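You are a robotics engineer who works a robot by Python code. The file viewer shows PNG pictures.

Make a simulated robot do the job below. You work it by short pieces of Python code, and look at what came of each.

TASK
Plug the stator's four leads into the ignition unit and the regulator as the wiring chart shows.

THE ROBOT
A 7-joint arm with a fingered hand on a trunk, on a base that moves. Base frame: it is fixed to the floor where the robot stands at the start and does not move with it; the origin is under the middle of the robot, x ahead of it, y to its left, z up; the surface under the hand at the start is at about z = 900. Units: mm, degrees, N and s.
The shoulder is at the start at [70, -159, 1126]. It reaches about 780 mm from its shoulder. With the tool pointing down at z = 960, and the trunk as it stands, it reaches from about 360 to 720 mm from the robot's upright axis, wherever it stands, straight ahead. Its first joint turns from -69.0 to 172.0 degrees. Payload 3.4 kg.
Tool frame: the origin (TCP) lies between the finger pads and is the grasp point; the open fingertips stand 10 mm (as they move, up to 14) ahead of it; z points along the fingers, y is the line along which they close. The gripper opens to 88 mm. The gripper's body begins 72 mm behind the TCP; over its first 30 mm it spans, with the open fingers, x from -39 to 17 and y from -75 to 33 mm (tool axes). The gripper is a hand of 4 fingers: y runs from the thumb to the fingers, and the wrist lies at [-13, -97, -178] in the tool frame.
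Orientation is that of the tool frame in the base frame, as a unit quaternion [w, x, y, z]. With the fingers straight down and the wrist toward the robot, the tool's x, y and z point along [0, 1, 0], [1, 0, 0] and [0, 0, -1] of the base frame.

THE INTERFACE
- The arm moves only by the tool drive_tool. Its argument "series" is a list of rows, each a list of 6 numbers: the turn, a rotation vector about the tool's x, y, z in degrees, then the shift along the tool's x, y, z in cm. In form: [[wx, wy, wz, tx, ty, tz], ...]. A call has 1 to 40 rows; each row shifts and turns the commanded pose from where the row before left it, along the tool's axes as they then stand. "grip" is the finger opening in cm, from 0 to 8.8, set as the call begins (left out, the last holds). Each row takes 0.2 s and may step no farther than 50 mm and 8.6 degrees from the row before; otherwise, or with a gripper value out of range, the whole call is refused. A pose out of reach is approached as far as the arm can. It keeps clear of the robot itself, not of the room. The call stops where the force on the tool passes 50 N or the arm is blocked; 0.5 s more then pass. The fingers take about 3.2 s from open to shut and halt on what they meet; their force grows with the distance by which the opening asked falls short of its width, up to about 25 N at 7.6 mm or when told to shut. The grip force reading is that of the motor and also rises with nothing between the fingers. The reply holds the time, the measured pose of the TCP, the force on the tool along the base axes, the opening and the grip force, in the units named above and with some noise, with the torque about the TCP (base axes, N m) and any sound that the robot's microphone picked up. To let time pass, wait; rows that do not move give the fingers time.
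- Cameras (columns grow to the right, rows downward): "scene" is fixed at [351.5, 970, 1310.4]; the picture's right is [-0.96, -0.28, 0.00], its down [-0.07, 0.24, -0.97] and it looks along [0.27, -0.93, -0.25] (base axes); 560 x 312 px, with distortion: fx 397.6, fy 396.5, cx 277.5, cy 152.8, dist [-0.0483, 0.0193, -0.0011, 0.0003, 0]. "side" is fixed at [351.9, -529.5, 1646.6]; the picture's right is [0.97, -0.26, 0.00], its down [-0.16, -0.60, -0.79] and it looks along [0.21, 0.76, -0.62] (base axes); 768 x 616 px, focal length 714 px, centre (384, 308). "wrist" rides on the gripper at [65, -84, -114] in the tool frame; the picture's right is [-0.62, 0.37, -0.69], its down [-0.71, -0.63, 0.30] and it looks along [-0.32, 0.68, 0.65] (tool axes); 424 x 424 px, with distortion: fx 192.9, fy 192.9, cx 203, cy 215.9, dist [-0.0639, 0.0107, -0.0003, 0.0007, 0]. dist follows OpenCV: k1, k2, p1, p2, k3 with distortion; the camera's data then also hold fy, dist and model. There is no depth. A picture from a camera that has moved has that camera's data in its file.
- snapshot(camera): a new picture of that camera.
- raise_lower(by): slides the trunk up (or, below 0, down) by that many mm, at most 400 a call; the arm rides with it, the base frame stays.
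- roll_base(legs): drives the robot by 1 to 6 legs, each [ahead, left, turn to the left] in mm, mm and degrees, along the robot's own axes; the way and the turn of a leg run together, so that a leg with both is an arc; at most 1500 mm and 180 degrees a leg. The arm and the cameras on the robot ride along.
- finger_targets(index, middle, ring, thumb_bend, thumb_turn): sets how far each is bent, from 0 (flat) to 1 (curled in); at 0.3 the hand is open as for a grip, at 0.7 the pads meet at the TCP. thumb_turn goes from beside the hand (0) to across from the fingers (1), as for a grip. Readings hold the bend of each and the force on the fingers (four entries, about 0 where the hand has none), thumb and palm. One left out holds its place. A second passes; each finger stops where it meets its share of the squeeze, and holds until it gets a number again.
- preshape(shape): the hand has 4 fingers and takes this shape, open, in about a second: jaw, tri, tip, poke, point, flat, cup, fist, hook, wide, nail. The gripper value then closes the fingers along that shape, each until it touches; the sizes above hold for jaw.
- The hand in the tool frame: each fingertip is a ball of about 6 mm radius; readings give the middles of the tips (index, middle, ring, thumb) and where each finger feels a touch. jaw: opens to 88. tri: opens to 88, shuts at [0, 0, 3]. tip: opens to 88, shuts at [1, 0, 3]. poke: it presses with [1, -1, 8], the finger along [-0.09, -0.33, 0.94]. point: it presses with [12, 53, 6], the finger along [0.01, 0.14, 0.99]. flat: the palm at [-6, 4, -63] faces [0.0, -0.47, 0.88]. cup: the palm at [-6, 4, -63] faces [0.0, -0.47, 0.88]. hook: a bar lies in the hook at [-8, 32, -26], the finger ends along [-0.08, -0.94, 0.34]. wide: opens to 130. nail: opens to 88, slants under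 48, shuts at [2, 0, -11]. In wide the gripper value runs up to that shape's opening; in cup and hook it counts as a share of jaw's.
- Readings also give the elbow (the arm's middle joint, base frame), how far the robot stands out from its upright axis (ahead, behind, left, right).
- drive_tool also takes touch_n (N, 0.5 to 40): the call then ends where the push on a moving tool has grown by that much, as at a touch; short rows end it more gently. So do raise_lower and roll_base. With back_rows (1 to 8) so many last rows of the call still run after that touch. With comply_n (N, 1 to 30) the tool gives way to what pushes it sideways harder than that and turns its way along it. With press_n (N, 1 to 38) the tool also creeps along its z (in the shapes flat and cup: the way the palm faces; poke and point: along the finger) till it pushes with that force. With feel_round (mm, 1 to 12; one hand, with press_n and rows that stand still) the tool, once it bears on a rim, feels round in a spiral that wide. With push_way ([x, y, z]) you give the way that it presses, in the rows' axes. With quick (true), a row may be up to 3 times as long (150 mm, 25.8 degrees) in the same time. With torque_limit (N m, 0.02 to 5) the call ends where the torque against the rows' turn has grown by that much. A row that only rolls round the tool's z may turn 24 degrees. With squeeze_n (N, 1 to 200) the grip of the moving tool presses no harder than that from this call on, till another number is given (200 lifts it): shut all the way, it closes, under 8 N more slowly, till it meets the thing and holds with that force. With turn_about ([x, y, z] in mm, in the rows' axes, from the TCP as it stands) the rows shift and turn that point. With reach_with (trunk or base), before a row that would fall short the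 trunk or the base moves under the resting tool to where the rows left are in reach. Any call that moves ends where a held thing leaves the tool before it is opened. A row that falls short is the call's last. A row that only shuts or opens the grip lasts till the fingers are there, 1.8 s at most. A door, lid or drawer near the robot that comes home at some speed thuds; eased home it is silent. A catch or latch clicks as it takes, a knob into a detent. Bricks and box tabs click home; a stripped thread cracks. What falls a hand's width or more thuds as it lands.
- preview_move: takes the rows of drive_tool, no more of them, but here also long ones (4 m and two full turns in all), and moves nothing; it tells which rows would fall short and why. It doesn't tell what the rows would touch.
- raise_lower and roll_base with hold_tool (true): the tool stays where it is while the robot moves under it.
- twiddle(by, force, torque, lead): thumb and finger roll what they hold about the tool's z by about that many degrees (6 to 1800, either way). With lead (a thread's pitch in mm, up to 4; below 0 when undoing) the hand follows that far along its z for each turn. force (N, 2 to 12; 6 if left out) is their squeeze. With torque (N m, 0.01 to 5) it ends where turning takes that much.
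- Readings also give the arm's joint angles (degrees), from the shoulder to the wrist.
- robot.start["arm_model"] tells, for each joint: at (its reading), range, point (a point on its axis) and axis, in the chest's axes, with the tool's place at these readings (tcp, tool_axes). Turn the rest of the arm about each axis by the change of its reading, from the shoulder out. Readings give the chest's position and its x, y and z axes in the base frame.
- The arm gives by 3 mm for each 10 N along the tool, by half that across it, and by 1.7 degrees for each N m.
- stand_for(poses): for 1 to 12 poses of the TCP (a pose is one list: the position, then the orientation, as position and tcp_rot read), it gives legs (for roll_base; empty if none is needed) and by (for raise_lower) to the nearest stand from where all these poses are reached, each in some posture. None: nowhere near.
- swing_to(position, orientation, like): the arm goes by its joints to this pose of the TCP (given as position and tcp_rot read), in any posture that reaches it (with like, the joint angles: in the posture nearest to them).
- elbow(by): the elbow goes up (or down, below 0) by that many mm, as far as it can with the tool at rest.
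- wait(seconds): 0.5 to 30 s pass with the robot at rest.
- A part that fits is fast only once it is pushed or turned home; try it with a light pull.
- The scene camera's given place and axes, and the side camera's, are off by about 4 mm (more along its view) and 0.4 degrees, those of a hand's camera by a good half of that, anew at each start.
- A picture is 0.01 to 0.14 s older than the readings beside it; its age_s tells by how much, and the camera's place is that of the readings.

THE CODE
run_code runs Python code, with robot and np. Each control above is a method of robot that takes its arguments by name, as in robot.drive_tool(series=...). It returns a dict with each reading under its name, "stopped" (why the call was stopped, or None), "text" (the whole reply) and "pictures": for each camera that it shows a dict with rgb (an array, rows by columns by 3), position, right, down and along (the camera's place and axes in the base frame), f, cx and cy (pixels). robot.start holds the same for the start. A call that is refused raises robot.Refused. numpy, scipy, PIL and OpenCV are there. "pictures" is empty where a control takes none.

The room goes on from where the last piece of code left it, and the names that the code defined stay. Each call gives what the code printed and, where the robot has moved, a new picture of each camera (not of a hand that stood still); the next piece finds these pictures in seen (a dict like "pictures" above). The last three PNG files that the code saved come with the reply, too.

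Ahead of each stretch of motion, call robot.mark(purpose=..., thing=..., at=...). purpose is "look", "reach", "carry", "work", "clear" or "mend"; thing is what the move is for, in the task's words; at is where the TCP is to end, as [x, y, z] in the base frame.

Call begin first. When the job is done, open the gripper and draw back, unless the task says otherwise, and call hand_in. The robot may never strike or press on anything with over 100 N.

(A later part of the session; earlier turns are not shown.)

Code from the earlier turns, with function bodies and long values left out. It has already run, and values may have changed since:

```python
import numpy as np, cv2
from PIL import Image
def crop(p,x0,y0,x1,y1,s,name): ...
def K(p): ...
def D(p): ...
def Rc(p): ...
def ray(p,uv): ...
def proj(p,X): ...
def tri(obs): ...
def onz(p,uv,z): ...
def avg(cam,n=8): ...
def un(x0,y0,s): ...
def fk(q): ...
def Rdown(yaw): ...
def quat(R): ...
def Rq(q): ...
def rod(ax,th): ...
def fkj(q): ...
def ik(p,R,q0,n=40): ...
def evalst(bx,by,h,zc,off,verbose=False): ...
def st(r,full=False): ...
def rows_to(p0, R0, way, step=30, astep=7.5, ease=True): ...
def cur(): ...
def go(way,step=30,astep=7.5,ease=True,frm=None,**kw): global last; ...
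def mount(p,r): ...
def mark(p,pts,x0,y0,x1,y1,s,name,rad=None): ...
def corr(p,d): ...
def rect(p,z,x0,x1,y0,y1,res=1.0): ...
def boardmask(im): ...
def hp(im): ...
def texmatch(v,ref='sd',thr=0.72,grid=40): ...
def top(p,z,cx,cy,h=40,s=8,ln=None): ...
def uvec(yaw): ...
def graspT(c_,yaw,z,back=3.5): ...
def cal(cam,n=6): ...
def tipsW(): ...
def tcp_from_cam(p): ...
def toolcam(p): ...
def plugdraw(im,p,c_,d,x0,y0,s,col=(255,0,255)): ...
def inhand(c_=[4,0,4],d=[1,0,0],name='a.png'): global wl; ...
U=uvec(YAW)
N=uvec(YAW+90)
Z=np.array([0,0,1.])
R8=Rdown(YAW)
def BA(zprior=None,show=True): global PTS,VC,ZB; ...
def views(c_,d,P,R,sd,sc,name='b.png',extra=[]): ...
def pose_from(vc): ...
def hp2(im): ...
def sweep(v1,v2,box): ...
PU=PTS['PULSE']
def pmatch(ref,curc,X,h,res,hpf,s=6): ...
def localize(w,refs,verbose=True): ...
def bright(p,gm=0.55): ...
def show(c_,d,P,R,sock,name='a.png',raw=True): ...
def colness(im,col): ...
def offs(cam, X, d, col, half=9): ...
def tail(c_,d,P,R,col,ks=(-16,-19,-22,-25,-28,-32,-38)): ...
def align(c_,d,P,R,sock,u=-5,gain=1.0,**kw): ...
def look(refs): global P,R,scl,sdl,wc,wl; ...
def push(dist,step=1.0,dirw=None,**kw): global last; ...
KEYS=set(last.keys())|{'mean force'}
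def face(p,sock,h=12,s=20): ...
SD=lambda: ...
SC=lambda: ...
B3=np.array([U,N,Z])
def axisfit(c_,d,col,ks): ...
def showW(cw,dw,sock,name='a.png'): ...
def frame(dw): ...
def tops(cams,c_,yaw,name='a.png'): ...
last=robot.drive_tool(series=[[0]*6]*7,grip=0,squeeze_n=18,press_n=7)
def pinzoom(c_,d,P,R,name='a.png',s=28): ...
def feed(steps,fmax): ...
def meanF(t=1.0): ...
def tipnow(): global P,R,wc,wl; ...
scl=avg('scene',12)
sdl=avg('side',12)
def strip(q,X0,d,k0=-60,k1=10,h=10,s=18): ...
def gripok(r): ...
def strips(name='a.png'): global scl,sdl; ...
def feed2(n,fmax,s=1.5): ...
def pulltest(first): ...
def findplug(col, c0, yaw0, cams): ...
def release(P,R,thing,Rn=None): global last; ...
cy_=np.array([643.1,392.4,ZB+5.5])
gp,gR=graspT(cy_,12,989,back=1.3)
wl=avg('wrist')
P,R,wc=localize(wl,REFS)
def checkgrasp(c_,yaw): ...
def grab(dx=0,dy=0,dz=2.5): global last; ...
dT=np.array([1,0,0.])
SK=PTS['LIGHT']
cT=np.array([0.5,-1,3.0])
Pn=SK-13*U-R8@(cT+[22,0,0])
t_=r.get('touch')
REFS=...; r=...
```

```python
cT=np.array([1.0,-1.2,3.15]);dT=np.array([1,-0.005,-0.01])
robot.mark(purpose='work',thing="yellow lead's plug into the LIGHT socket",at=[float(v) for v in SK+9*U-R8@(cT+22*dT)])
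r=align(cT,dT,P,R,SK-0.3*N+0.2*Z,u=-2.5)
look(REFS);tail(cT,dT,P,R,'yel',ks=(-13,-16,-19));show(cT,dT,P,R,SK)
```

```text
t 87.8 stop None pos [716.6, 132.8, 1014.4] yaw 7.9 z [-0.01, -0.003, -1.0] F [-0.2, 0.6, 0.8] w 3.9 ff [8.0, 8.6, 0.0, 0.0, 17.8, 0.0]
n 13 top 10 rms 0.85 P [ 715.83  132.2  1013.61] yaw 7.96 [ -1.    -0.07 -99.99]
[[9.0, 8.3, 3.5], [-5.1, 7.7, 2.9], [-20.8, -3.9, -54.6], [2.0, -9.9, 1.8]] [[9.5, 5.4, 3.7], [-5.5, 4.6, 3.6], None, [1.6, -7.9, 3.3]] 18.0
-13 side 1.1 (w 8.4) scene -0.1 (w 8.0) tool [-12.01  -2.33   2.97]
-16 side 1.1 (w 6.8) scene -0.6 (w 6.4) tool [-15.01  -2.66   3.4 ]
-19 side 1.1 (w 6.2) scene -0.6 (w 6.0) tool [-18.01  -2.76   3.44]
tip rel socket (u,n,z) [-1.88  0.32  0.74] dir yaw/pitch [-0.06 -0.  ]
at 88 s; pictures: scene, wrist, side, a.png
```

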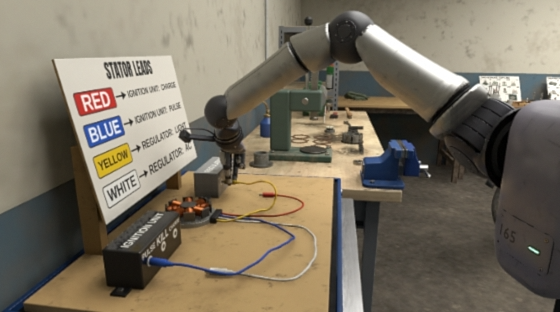

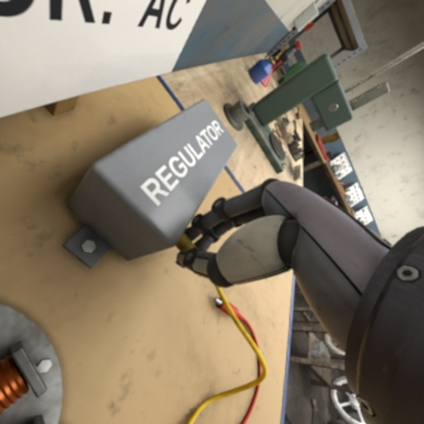

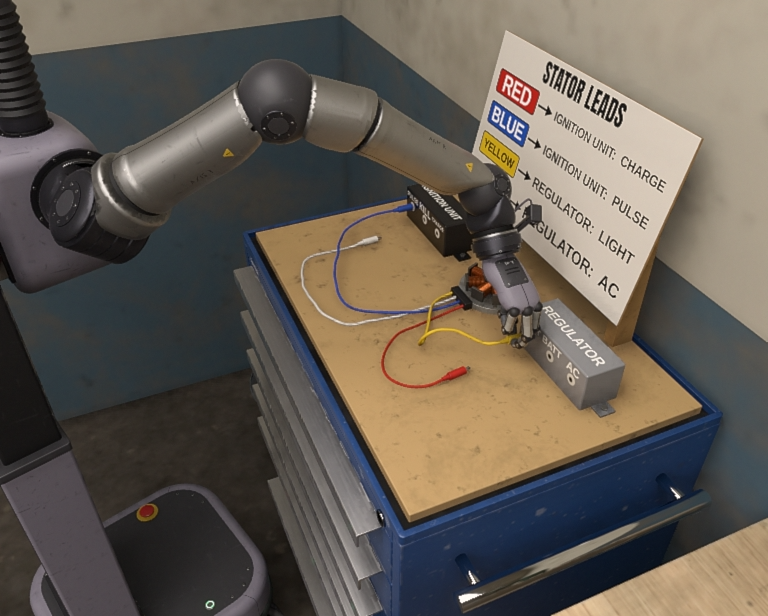

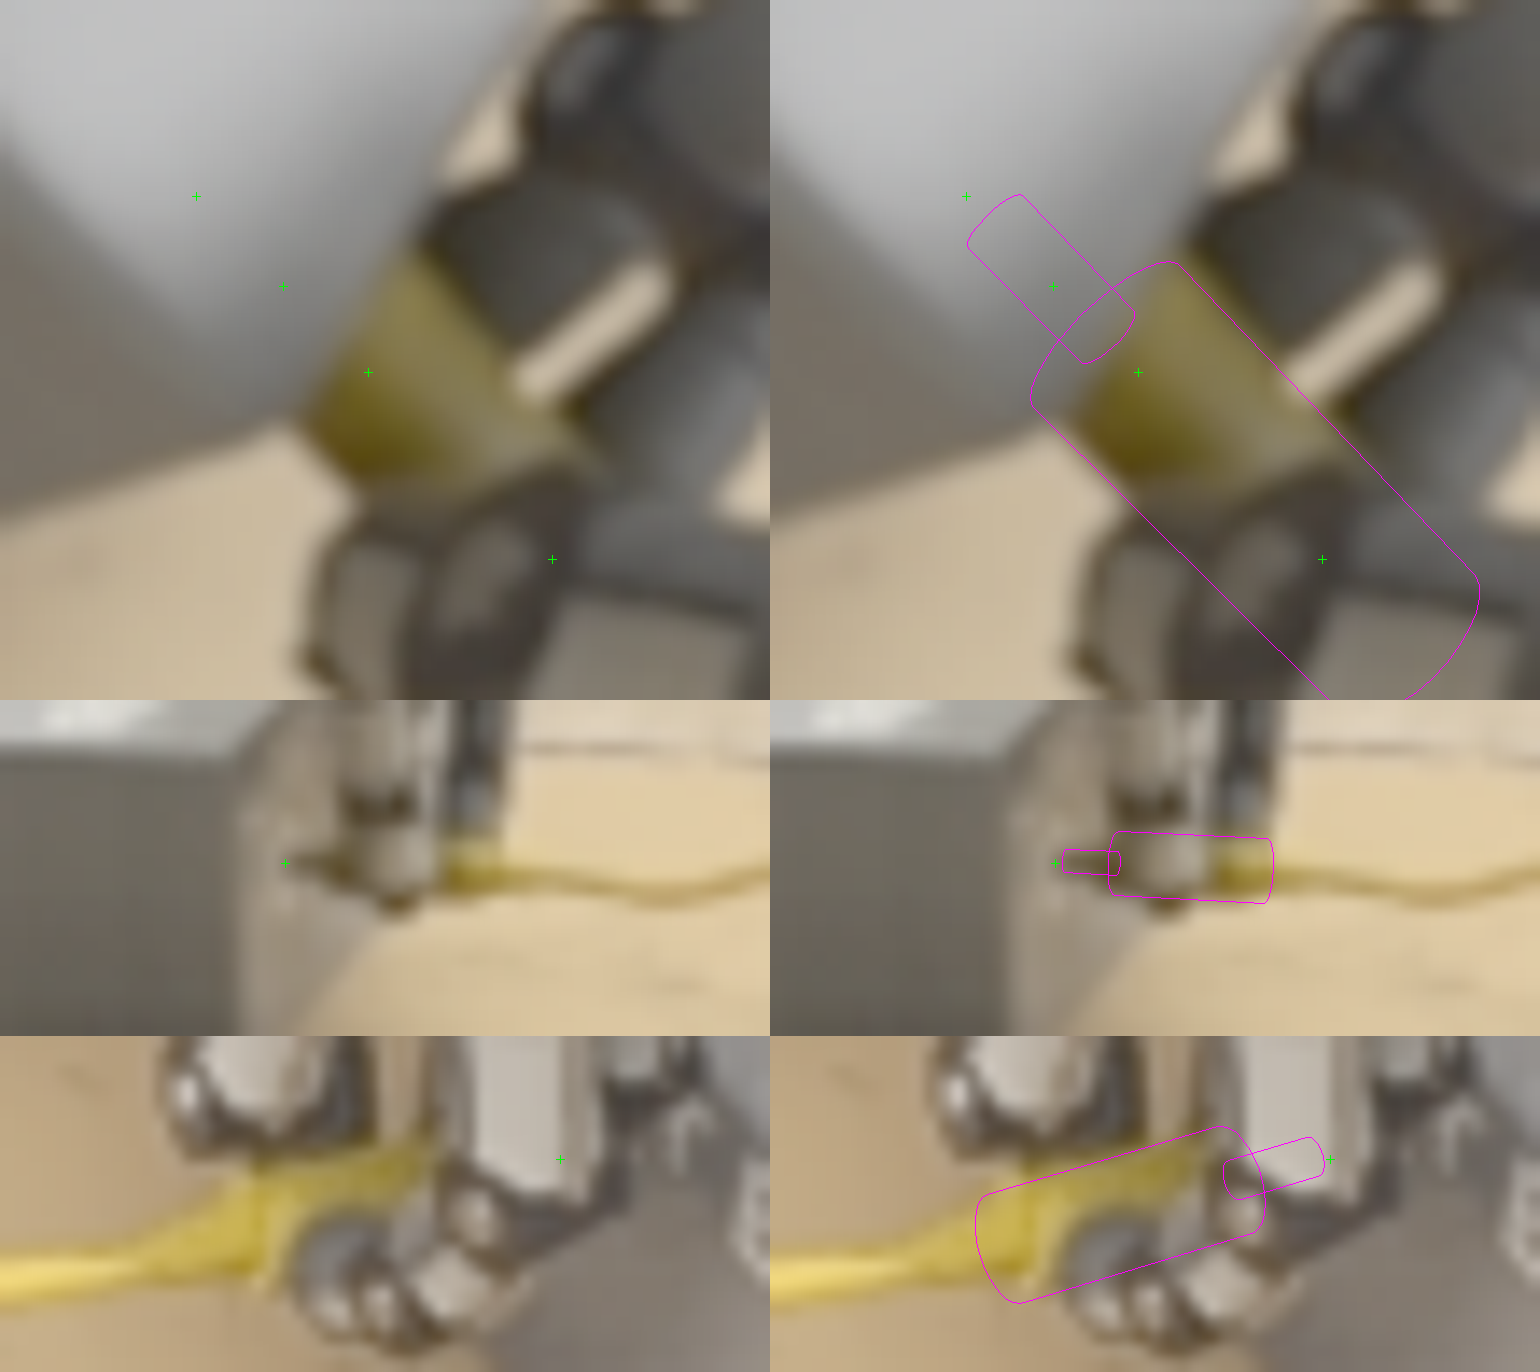

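```python
def insert(steps,fmax=15,zmax=5.3,first=(0,0)):
    F=np.array([0,first[0]/0.4,first[1]/0.4])
    for s in steps:
        dv=s*U+0.4*(F[1]*N+F[2]*Z)
        r=push(np.linalg.norm(dv),dirw=dv/np.linalg.norm(dv),step=1.5,hold=2);tipnow()
        F=B3@np.array(r.get('mean force',r['force']));t_=r.get('touch')
        if 'heard' in r: return r['heard']
        if r['stopped'] or -F[0]>fmax: return 'force/stop'
        if not t_ or t_[0] is None or t_[1] is None or abs(t_[0][2]-t_[1][2])>2.5 or max(t_[0][2],t_[1][2])>zmax or min(t_[0][2],t_[1][2])<0 or abs(t_[0][1]-t_[1][1])>2.6: return 'grip'
print(insert([3,2.5,2.5,2.5,2,2,2,2],first=(0,-0.4)))
strips();print(last['text'])
```

```text
stop None | moved [ 3.25 -0.37  1.49] F(u,n,z) [-2.36  0.15  0.43] [8.2, 8.7, 0.0, 0.0, 17.7, 0.0] {}
   rigid tip [-0.26 -0.34  0.8 ] [[8.2, 6.2, 4.5], [-5.0, 4.5, 4.3], None, [1.2, -7.0, 2.7]]
stop None | moved [2.84 0.27 1.13] F(u,n,z) [-3.79  0.09  1.23] [8.1, 9.0, 0.1, 0.0, 17.8, 0.0] {}
   rigid tip [ 0.87 -0.4   1.05] [[9.0, 4.8, 4.1], [-4.3, 3.8, 3.4], None, [0.8, -6.8, 2.7]]
stop None | moved [3.84 0.3  1.47] F(u,n,z) [-5.44 -0.34  0.28] [8.1, 9.5, 0.0, 0.1, 17.8, 0.0] {}
   rigid tip [ 2.58 -0.71  1.47] [[7.8, 4.5, 4.0], [-5.1, 4.0, 3.5], None, [0.4, -7.5, 3.1]]
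stop None | moved [ 3.96  1.44 -0.55] F(u,n,z) [-6.86 -0.03  0.49] [8.6, 8.3, 0.0, 0.1, 17.5, 0.0] {}
   rigid tip [ 4.94 -0.18  1.51] [[6.9, 4.4, 3.4], [-9.5, 4.3, 4.4], None, [-0.9, -6.8, 2.7]]
stop None | moved [ 1.66  0.64 -0.27] F(u,n,z) [-9.04  0.9   0.4 ] [8.0, 9.2, 0.1, 0.0, 17.7, 0.1] {}
   rigid tip [ 4.95 -0.27  2.07] [[6.9, 5.7, 4.7], [-6.8, 5.1, 5.0], None, [-0.1, -6.6, 2.8]]
stop None | moved [ 2.27 -0.63  1.45] F(u,n,z) [-11.27   0.56   0.2 ] [7.0, 9.7, 0.0, 0.0, 17.3, 0.0] {}
   rigid tip [ 6.13 -0.78  2.29] [[6.5, 4.4, 3.2], [-7.1, 4.9, 3.8], None, [-1.5, -5.8, 3.0]]
stop None | moved [1.45 0.33 1.02] F(u,n,z) [-12.81   0.35   0.47] [7.3, 9.8, 0.1, 0.0, 16.8, 0.1] {}
   rigid tip [ 6.88 -0.91  2.24] [[7.9, 4.2, 4.1], [-8.2, 4.6, 4.1], None, [-1.1, -6.1, 2.6]]
stop None | moved [2.7  0.95 0.44] F(u,n,z) [-12.99   0.59   0.47] [10.7, 9.3, 0.0, 0.0, 16.3, 0.0] {}
   rigid tip [ 8.48 -0.9   2.19] [[6.7, 3.4, 3.7], [-8.0, 4.6, 3.7], None, [-1.3, -5.0, 4.1]]
None
time_s: 94.7
position: [727.2, 133.7, 1015.7]
tcp_rot: [0.001, 0.998, 0.067, -0.008]
force: [-13.4, -0.6, -0.8]
mean force: [-12.94, -1.29, 0.47]
torque: [0.02, -0.03, -0.06]
gripper_width: 4.4
finger_force: 17.7
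shape: tri
bend: [0.67, 0.68, 1.0, 0.66, 1.0]
finger forces: [10.7, 9.3, 0.0, 0.0, 16.3, 0.0]
fingertips: [[6.2, 8.4, 3.9], [-8.7, 7.4, 3.1], [-20.8, -3.9, -54.6], [-0.9, -10.4, 1.8]]
touch: [[6.7, 3.4, 3.7], [-8.0, 4.6, 3.7], -, [-1.3, -5.0, 4.1]]
joint angles: [134.1, 33.2, -12.4, 69.7, -58.0, -61.1, 104.3]
elbow: [445.6, 238.4, 1322.7]
joints allow a turn about the tool's z of: [40.0, -150.0]
trunk travel left (down, up): [-808.0, 32.0]
robot x, y, heading: [82.4, 421.9, 24.6]
stands out: [582.0, 250.0, 262.0, 571.0]
chest position: [78.5, 417.6, 1184.9]
chest axes: [[0.9081, 0.4187, 0.0025], [-0.4187, 0.9081, 0.0005], [-0.002, -0.0015, 1.0]]
at 95 s; pictures: scene, wrist, side, a.png
```

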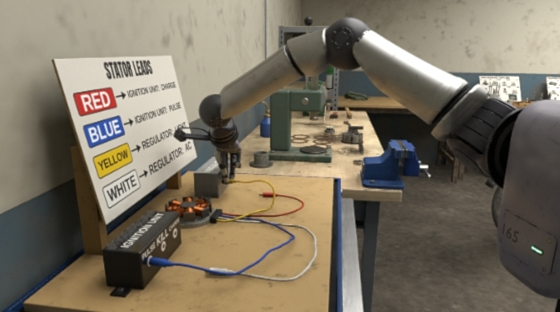

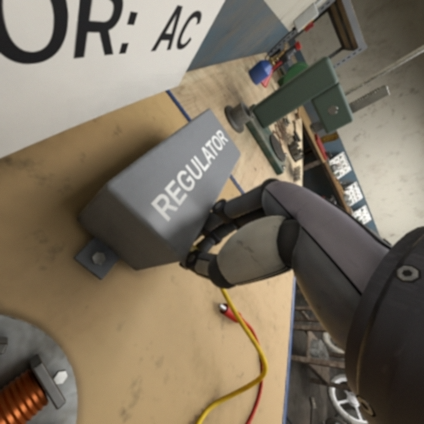

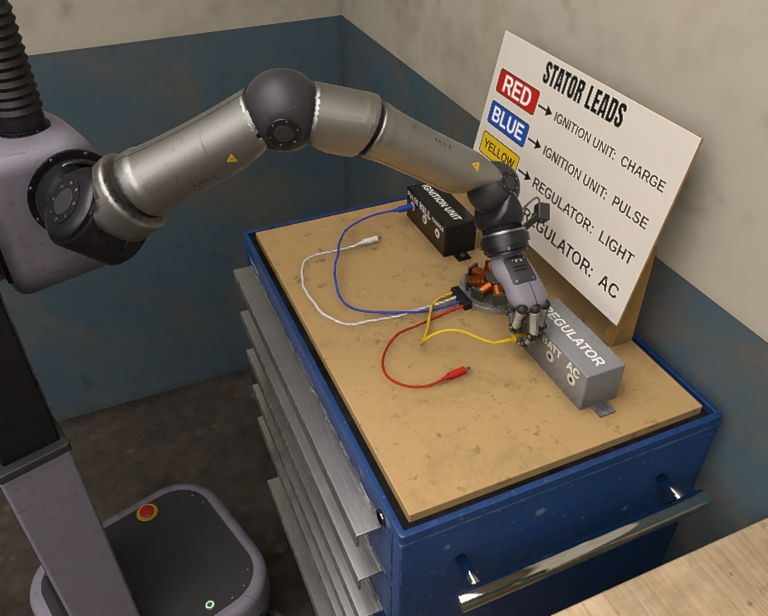

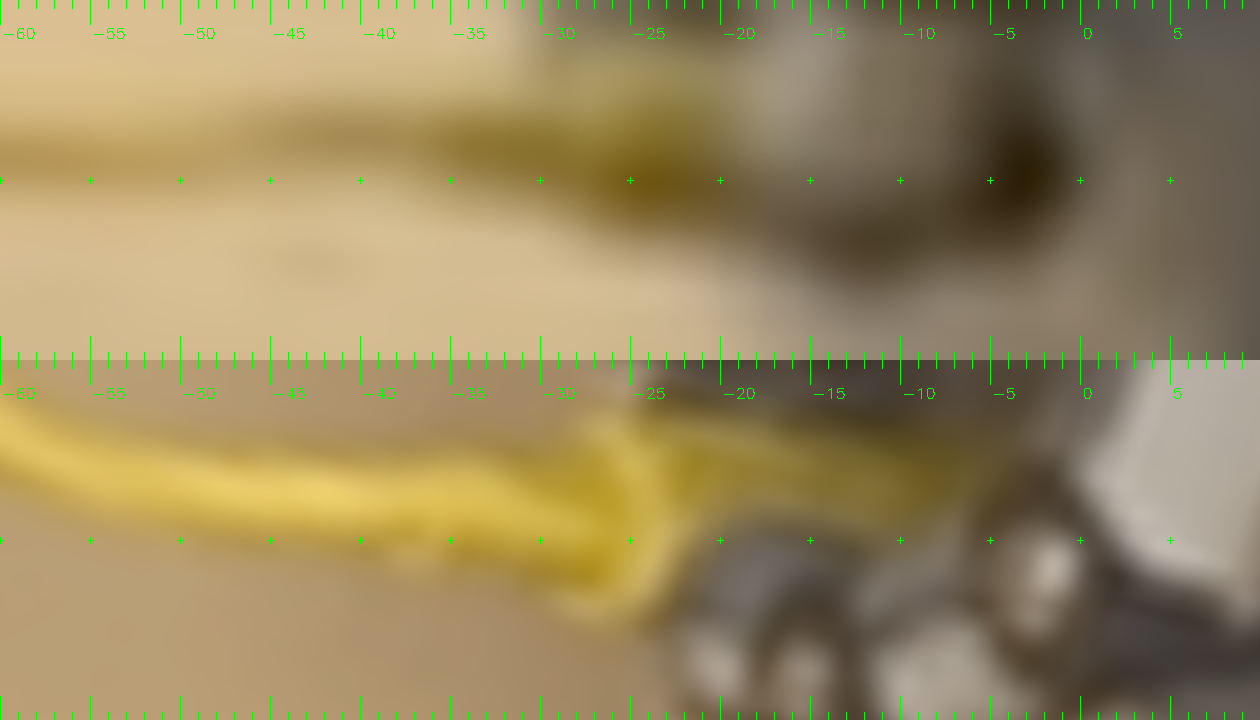

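```python
print(insert([1.5,1.5],fmax=17,first=(0,-1.2)))
strips();print(last['text'])
```

```text
stop None | moved [ 1.72  1.73 -0.29] F(u,n,z) [-15.39   1.24   0.88] [13.3, 9.4, 0.0, 0.0, 16.6, 0.1] {'heard': 'snap'}
   rigid tip [ 9.14 -0.7   2.24] [[6.6, 4.5, 3.2], [-7.9, 5.0, 3.8], None, [-1.2, -5.9, 4.1]]
snap
time_s: 95.4
position: [727.7, 134.6, 1014.9]
tcp_rot: [0.001, 0.998, 0.065, -0.006]
force: [-15.0, -1.6, 1.9]
mean force: [-15.41, -0.99, 0.88]
torque: [0.03, -0.07, -0.12]
gripper_width: 4.4
finger_force: 17.9
shape: tri
bend: [0.67, 0.68, 1.0, 0.66, 1.0]
finger forces: [13.3, 9.4, 0.0, 0.0, 16.6, 0.1]
fingertips: [[6.2, 8.4, 3.9], [-8.7, 7.4, 3.1], [-20.8, -3.9, -54.6], [-0.9, -10.4, 1.8]]
touch: [[6.6, 4.5, 3.2], [-7.9, 5.0, 3.8], -, [-1.2, -5.9, 4.1]]
joint angles: [133.7, 33.2, -12.3, 69.2, -57.9, -61.2, 104.3]
elbow: [446.0, 238.2, 1326.1]
joints allow a turn about the tool's z of: [40.0, -150.0]
trunk travel left (down, up): [-808.0, 32.0]
robot x, y, heading: [82.4, 421.9, 24.5]
stands out: [583.0, 250.0, 262.0, 571.0]
chest position: [79.2, 418.5, 1185.7]
chest axes: [[0.9081, 0.4186, 0.003], [-0.4186, 0.9082, 0.0002], [-0.0027, -0.0015, 1.0]]
heard: snap
at 95 s; pictures: scene, wrist, side, a.png
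```

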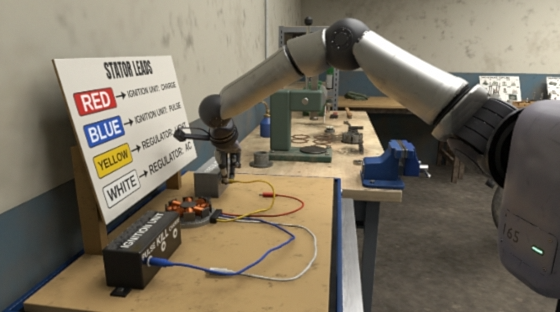

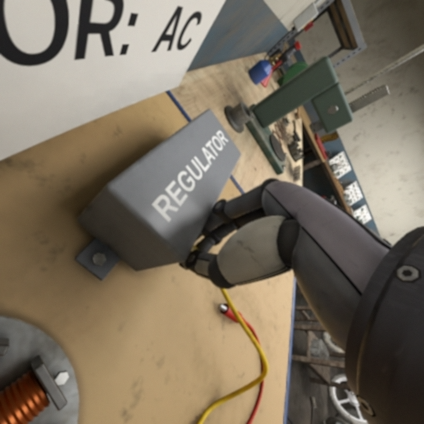

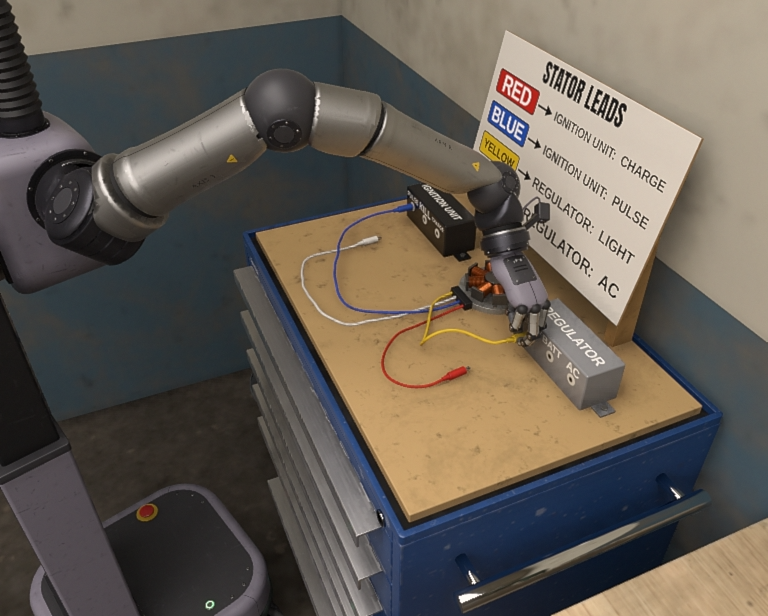

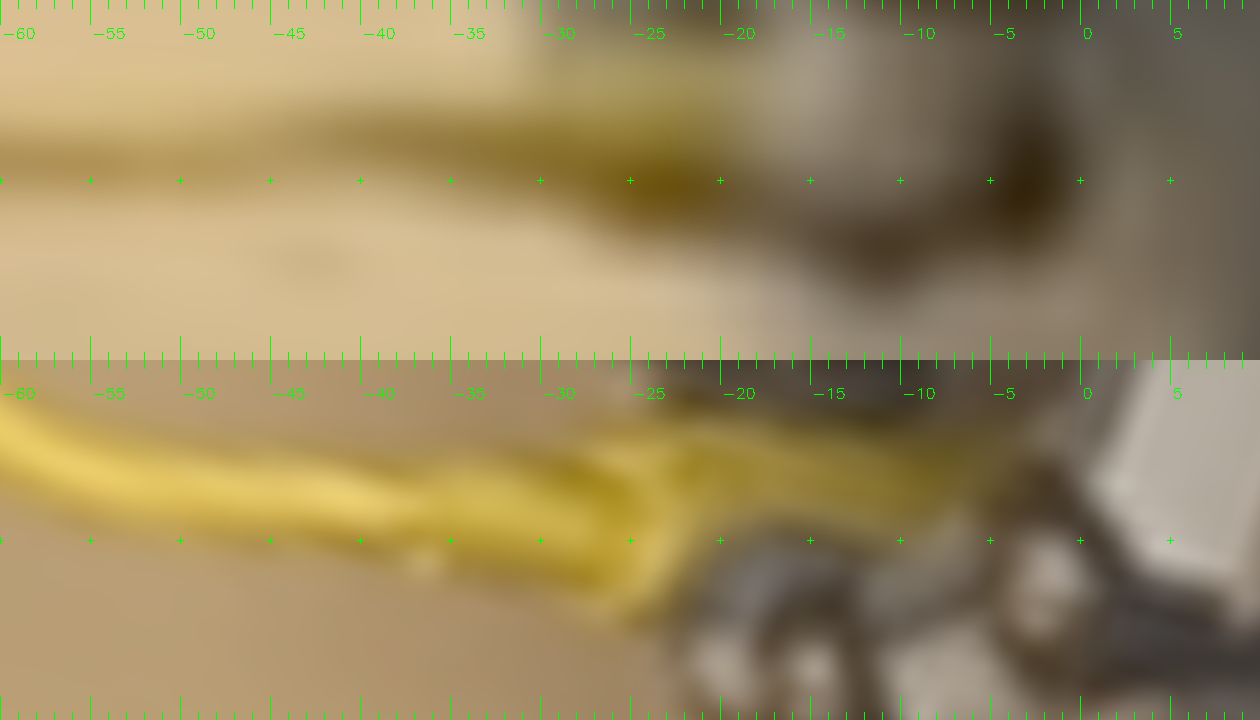

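```python
def pulltest(first,dz=0):
    dv=-first*U+dz*Z
    r=push(np.linalg.norm(dv),dirw=dv/np.linalg.norm(dv),step=2.5,hold=3);tipnow()
    for i in range(5):
        f=np.array(r.get('mean force',r['force']))@U
        if f>1.3 or r['stopped'] or set(r)-KEYS: break
        r=push(-float(np.clip((2.2-f)*0.6,1,3)),step=2,hold=3);tipnow()
robot.mark(purpose='work',thing="light pull on the yellow lead's plug",at=[float(v) for v in P-3*U])
pulltest(9.5,-1.5)
strips('b.png')
for n,cs in(('side',[SD()]),('scene',[SC()]),('w3',[VC['w3']]),('side0',[VC['sd']])): print(n,findplug('red',(628.7,118),13,cs))
# yellow lead in 3D
from scipy.spatial import cKDTree
sc_poly=np.array([(241,183),(255,185),(266,182),(275,184),(279,190),(277,198),(272,208),(262,210),(250,211),(240,216),(228,220)],float)
dense=np.vstack([np.linspace(sc_poly[i],sc_poly[i+1],20) for i in range(len(sc_poly)-1)])
for uv in[(505,342),(490,343),(475,339),(460,333),(445,330),(432,334),(423,341)]:
    res=[tri([(SD(),uv),(SC(),tuple(q))]) for q in dense];e=np.array([x[1][0] for x in res]);idx=np.where(e<=e.min()+0.1)[0]
    print(uv,[res[i][0].round().tolist() for i in idx[[0,-1]]],e.min())
crop(bright(sdl,.7),380,270,560,410,7,'a.png');crop(bright(scl,.7),200,160,320,235,10,'c.png')
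```

```text
stop None | moved [-0.54  0.79 -1.08] F(u,n,z) [-2.09 -0.67  2.57] [10.9, 7.6, 0.0, 0.1, 17.1, 0.0] {}
   rigid tip [6.66 0.45 0.39] [[9.1, 4.8, 3.5], [-7.2, 4.4, 4.3], None, [1.9, -5.7, 3.0]]
stop None | moved [ 1.65 -0.14  0.76] F(u,n,z) [ 1.04 -0.6   2.68] [10.4, 7.7, 0.0, 0.0, 17.2, 0.0] {}
   rigid tip [6.39 0.49 0.24] [[8.9, 5.4, 3.7], [-7.5, 3.8, 3.8], None, [1.0, -6.8, 3.4]]
stop None | moved [0.9  1.21 1.24] F(u,n,z) [ 4.09 -1.51  2.71] [10.3, 8.0, 0.1, 0.0, 16.7, 0.1] {}
   rigid tip [ 6.07  0.81 -0.11] [[8.7, 6.4, 3.8], [-7.0, 4.4, 4.6], None, [1.4, -5.7, 3.1]]
side (array([628.37, 118.08,  16.64]), np.float64(0.982))
scene (array([629.4 , 117.62,  14.82]), np.float64(0.901))
Traceback (most recent call last):
  File "code49", line 12, in <module>
    for n,cs in(('side',[SD()]),('scene',[SC()]),('w3',[VC['w3']]),('side0',[VC['sd']])): print(n,findplug('red',(628.7,118),13,cs))
                                                                                                  ~~~~~~~~^^^^^^^^^^^^^^^^^^^^^^^^^
  File "code42", line 22, in findplug
    s=minimize(cost,x,method='Nelder-Mead',options=dict(initial_simplex=[x,x+[2,0,0],x+[0,2,0],x+[0,0,5]],xatol=0.03,fatol=1e-5))
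  File "code42", line 19, in cost
    def cost(x): return -np.mean([np.corrcoef(render(q,x0,y0,h,x).ravel(),m.ravel())[0,1] for q,x0,y0,h,m in data])
                                  ~~~~~~~~~~~^^^^^^^^^^^^^^^^^^^^^^^^^^^^^^^^^^^^^^^
ValueError: all the input array dimensions except for the concatenation axis must match exactly, but along dimension 1, the array at index 0 has size 7056 and the array at index 1 has size 4872
at 99 s; pictures: scene, wrist, side, b.png
```

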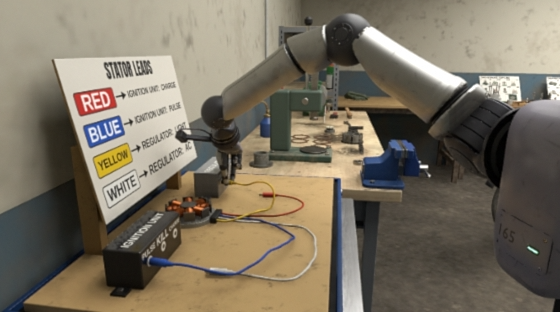

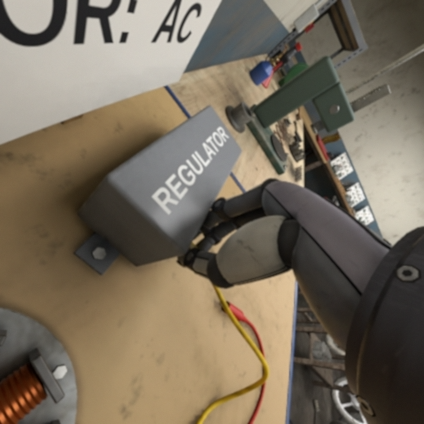

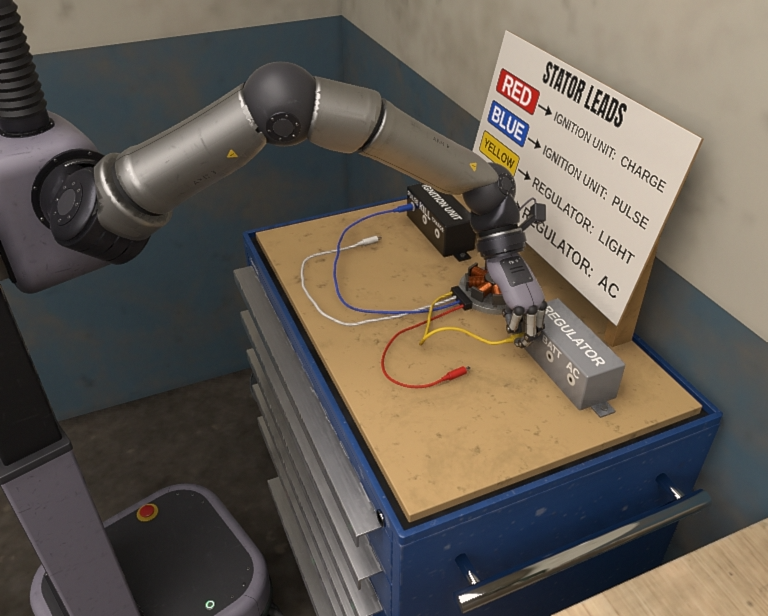

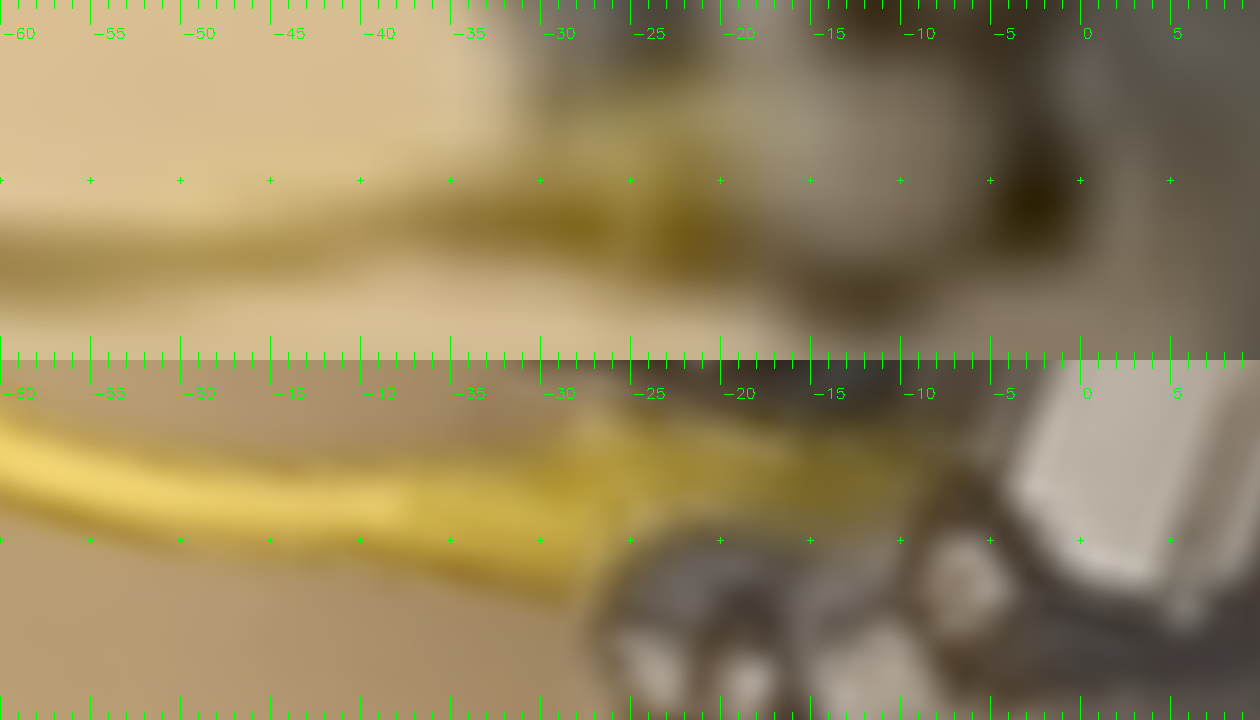

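```python
Pc,Rn=release(P,R,"yellow lead's plug",Rdown(10))
look(REFS);strips('b.png')
crop(bright(sdl,.7),380,270,560,410,7,'a.png');crop(bright(scl,.7),200,160,320,235,10,'c.png')
```

```text
t 102.9 stop None pos [713.8, 133.1, 1039.7] yaw 10.1 z [-0.008, 0.003, -1.0] F [-0.6, 0.1, 0.2] w 21.7 ff [0.1, 0.1, 0.0, 0.1, 0.1, 0.0]
{}
n 15 top 10 rms 0.77 P [ 712.74  132.19 1039.29] yaw 9.96 [  -0.5     0.26 -100.  ]
[[6.6, 17.0, 4.0], [-6.3, 17.4, 4.5], [-21.1, -6.9, -46.8], [0.1, -18.1, 3.5]] None 0.1
at 103 s; pictures: scene, wrist, side, b.png, a.png, c.png
```

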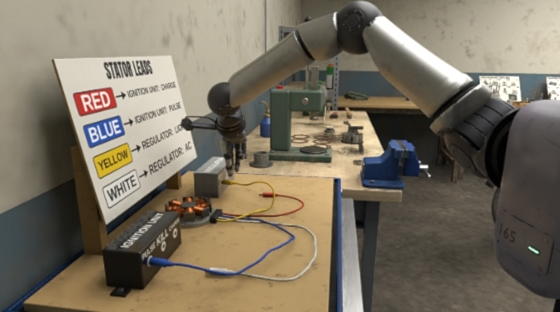

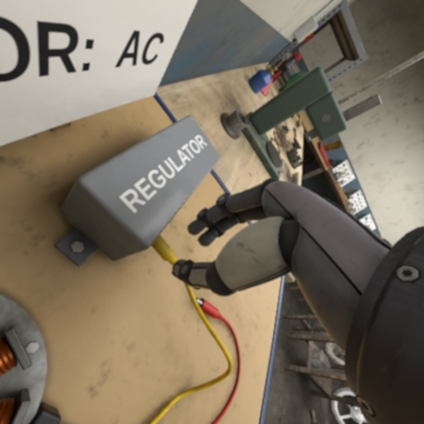

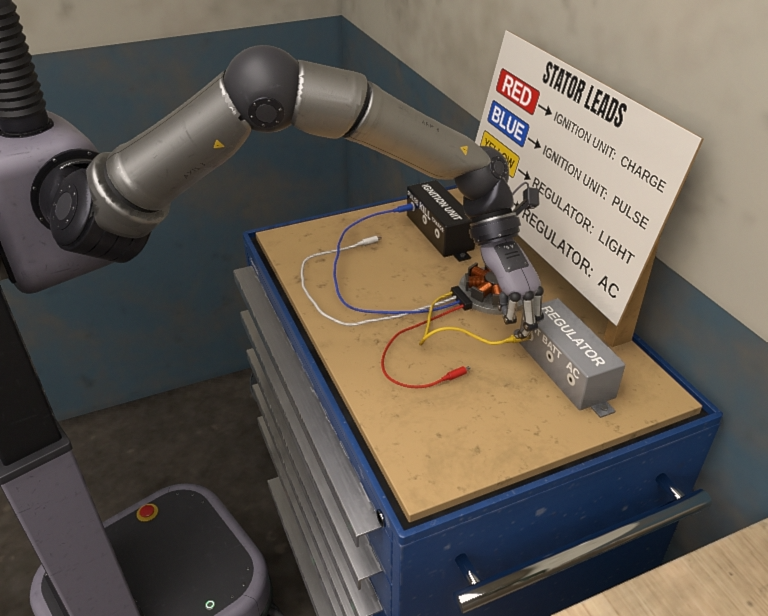

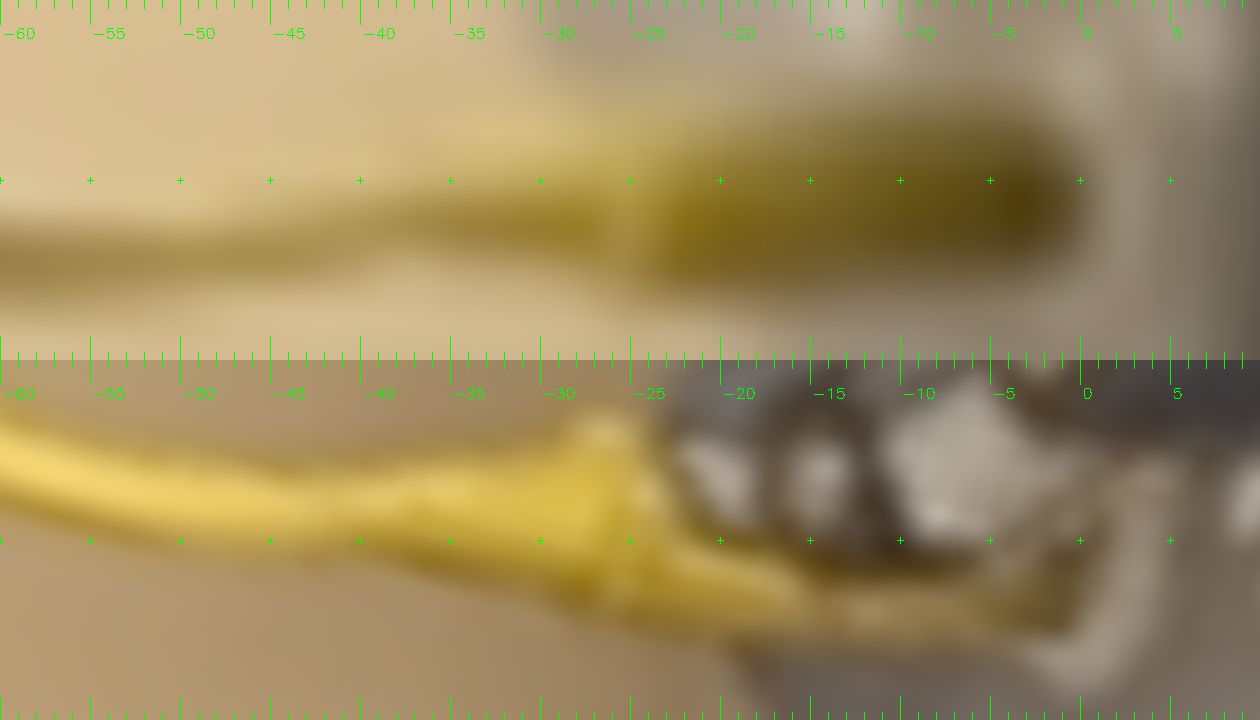

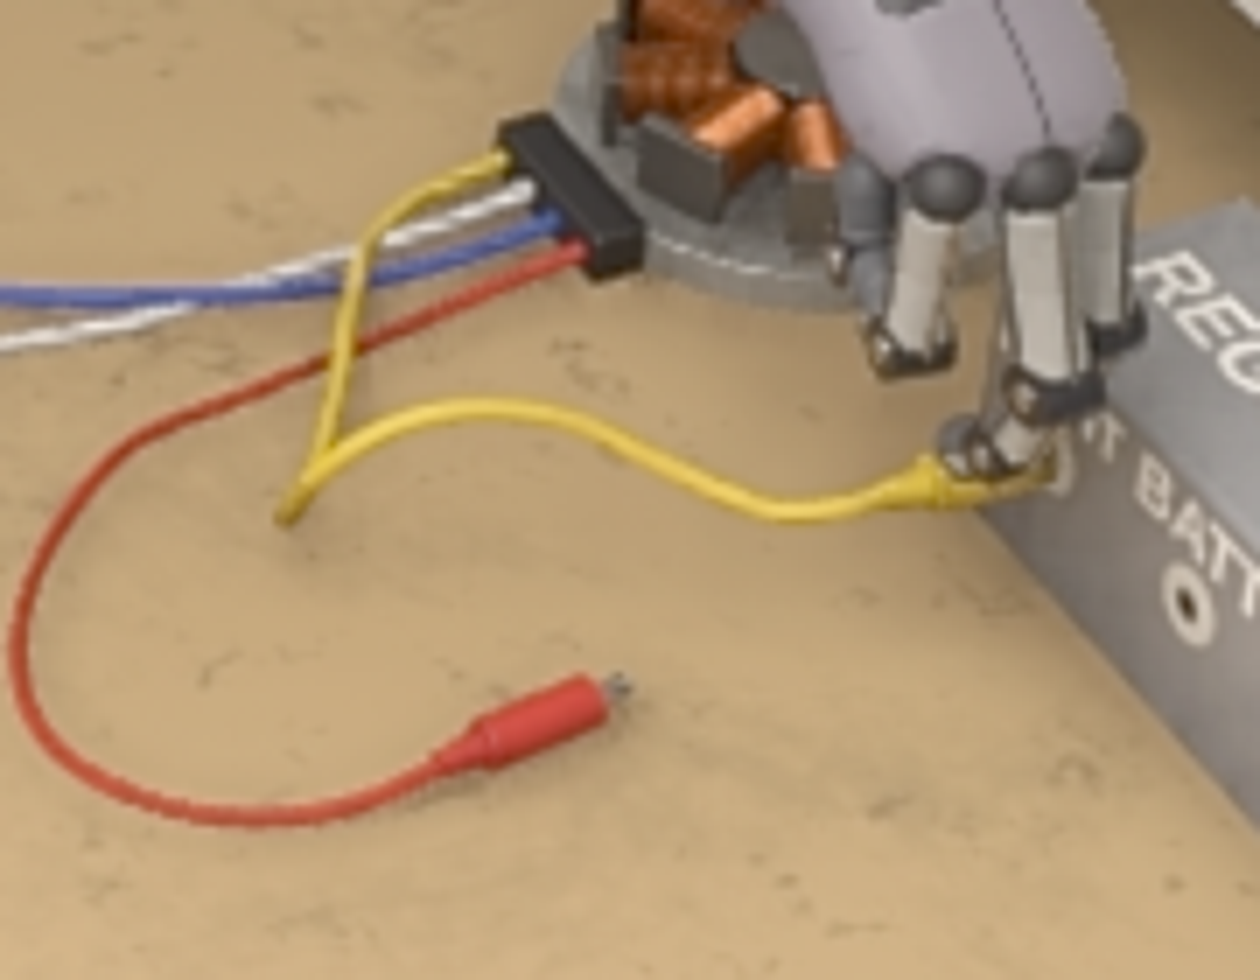

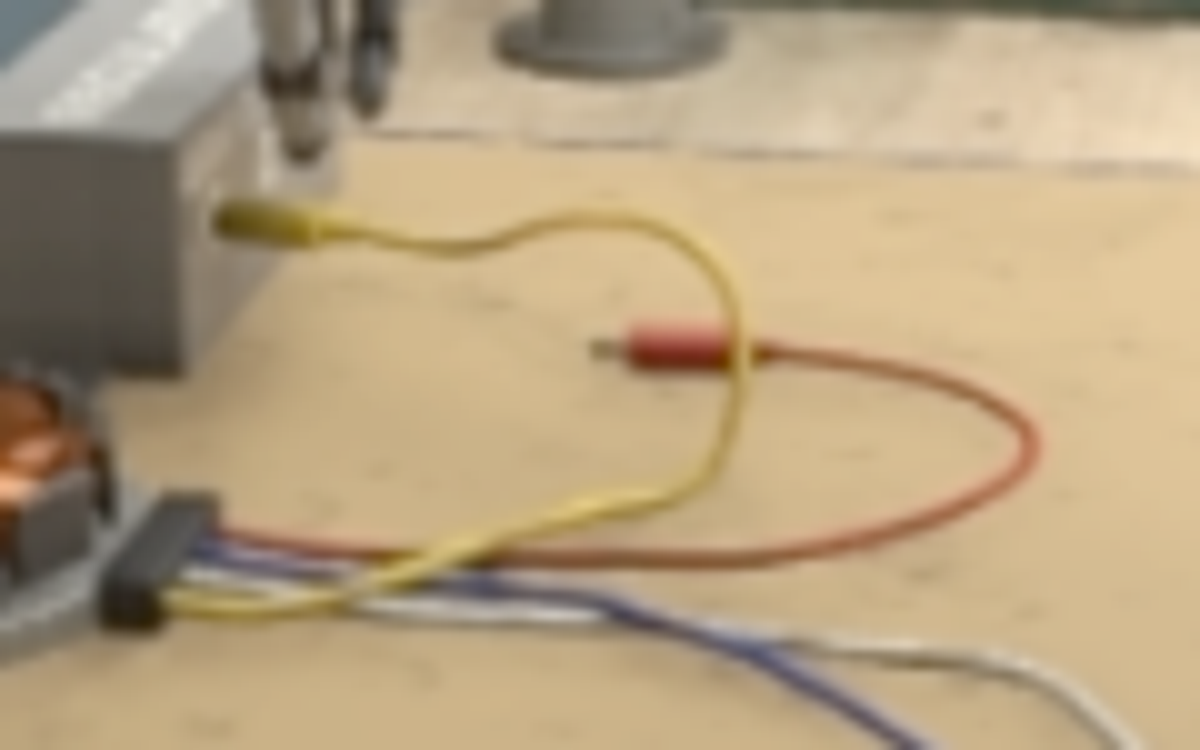

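```python
fa=un(380,270,7);fc=un(200,160,10)
sc_poly=np.array([fc(*q) for q in[(370,232),(440,244),(500,238),(560,218),(610,215),(660,226),(700,255),(730,300),(742,360),(733,420),(715,470),(680,495),(600,503),(520,528),(440,562),(380,588),(300,608),(180,605)]])
dense=np.vstack([np.linspace(sc_poly[i],sc_poly[i+1],12) for i in range(len(sc_poly)-1)])
for uv in[(860,500),(790,513),(720,490),(650,452),(580,420),(490,405),(400,423),(340,462),(300,500),(284,520),(330,440),(350,320),(375,235)]:
    res=[tri([(SD(),fa(*uv)),(SC(),tuple(q))]) for q in dense];e=np.array([x[1][0] for x in res]);idx=np.where(e<=e.min()+0.25)[0]
    print(uv,[res[i][0].round().tolist() for i in idx[[0,-1]]],e.min())
# thumb outline in the tool frame, on the plane x=0
tc=toolcam(wl)
for uv in[(174,275),(192,288),(205,292),(225,298),(245,291),(270,280),(292,268)]:
    o,d=ray(tc,uv);print(uv,o+d*(-4-o[0])/d[0])
```

```text
(860, 500) [[699.0, 134.0, 1009.0], [699.0, 134.0, 1009.0]] 0.1
(790, 513) [[685.0, 135.0, 1008.0], [720.0, 205.0, 941.0]] 0.1
(720, 490) [[673.0, 141.0, 1012.0], [706.0, 212.0, 945.0]] 0.0
(650, 452) [[661.0, 150.0, 1017.0], [694.0, 222.0, 951.0]] 0.1
(580, 420) [[648.0, 155.0, 1024.0], [680.0, 230.0, 956.0]] 0.2
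(490, 405) [[631.0, 159.0, 1028.0], [660.0, 231.0, 964.0]] 0.1
(400, 423) [[613.0, 162.0, 1024.0], [635.0, 218.0, 975.0]] 0.0
(340, 462) [[603.0, 165.0, 1014.0], [617.0, 205.0, 979.0]] 0.1
(300, 500) [[597.0, 171.0, 1001.0], [606.0, 196.0, 978.0]] 0.1
(284, 520) [[597.0, 181.0, 988.0], [600.0, 189.0, 980.0]] 0.0
(330, 440) [[602.0, 170.0, 1017.0], [616.0, 210.0, 981.0]] 0.1
(350, 320) [[610.0, 184.0, 1034.0], [632.0, 245.0, 982.0]] 0.2
(375, 235) [[620.0, 199.0, 1042.0], [646.0, 272.0, 982.0]] 0.0
(174, 275) [ -4.   -20.06  14.55]
(192, 288) [ -4.   -33.35 -14.92]
(205, 292) [ -4.   -36.81 -28.28]
(225, 298) [ -4.   -40.99 -44.6 ]
(245, 291) [ -4.   -37.74 -55.58]
(270, 280) [ -4.   -33.02 -67.67]
(292, 268) [ -4.   -28.1  -77.33]
at 103 s; pictures: none, as the robot has not moved
```

```python
cr=np.array([628.6,117.9,ZB+5.5]);gp,gR=graspT(cr,14.5,988.5,back=2.0)
robot.mark(purpose='reach',thing="red lead's plug",at=[float(gp[0]),float(gp[1]),984])
r=go([((665,116,1040),Rdown(12)),(gp+28*Z-3*N+3*U,gR),(gp,gR)],step=16,frm=(P,R))
REFS=['w6','sd'];checkgrasp(cr,14.5)
```

```text
t 105.5 stop None pos [629.1, 117.1, 989.3] yaw 14.5 z [0.006, -0.001, -1.0] F [0.6, -1.2, -0.4] w 21.7 ff [0.0, 0.0, 0.1, 0.0, 0.0, 0.0]
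n 11 top 0 rms 0.63 P [627.47 116.23 989.06] yaw 14.41 [   0.22   -0.1  -100.  ]
[[6.6, 17.0, 4.0], [-6.3, 17.4, 4.5], [-21.1, -6.9, -46.8], [0.1, -18.1, 3.5]] None 0.1
plug in tool [ 1.5  -1.35  7.82]
at 106 s; pictures: scene, wrist, side, a.png
```

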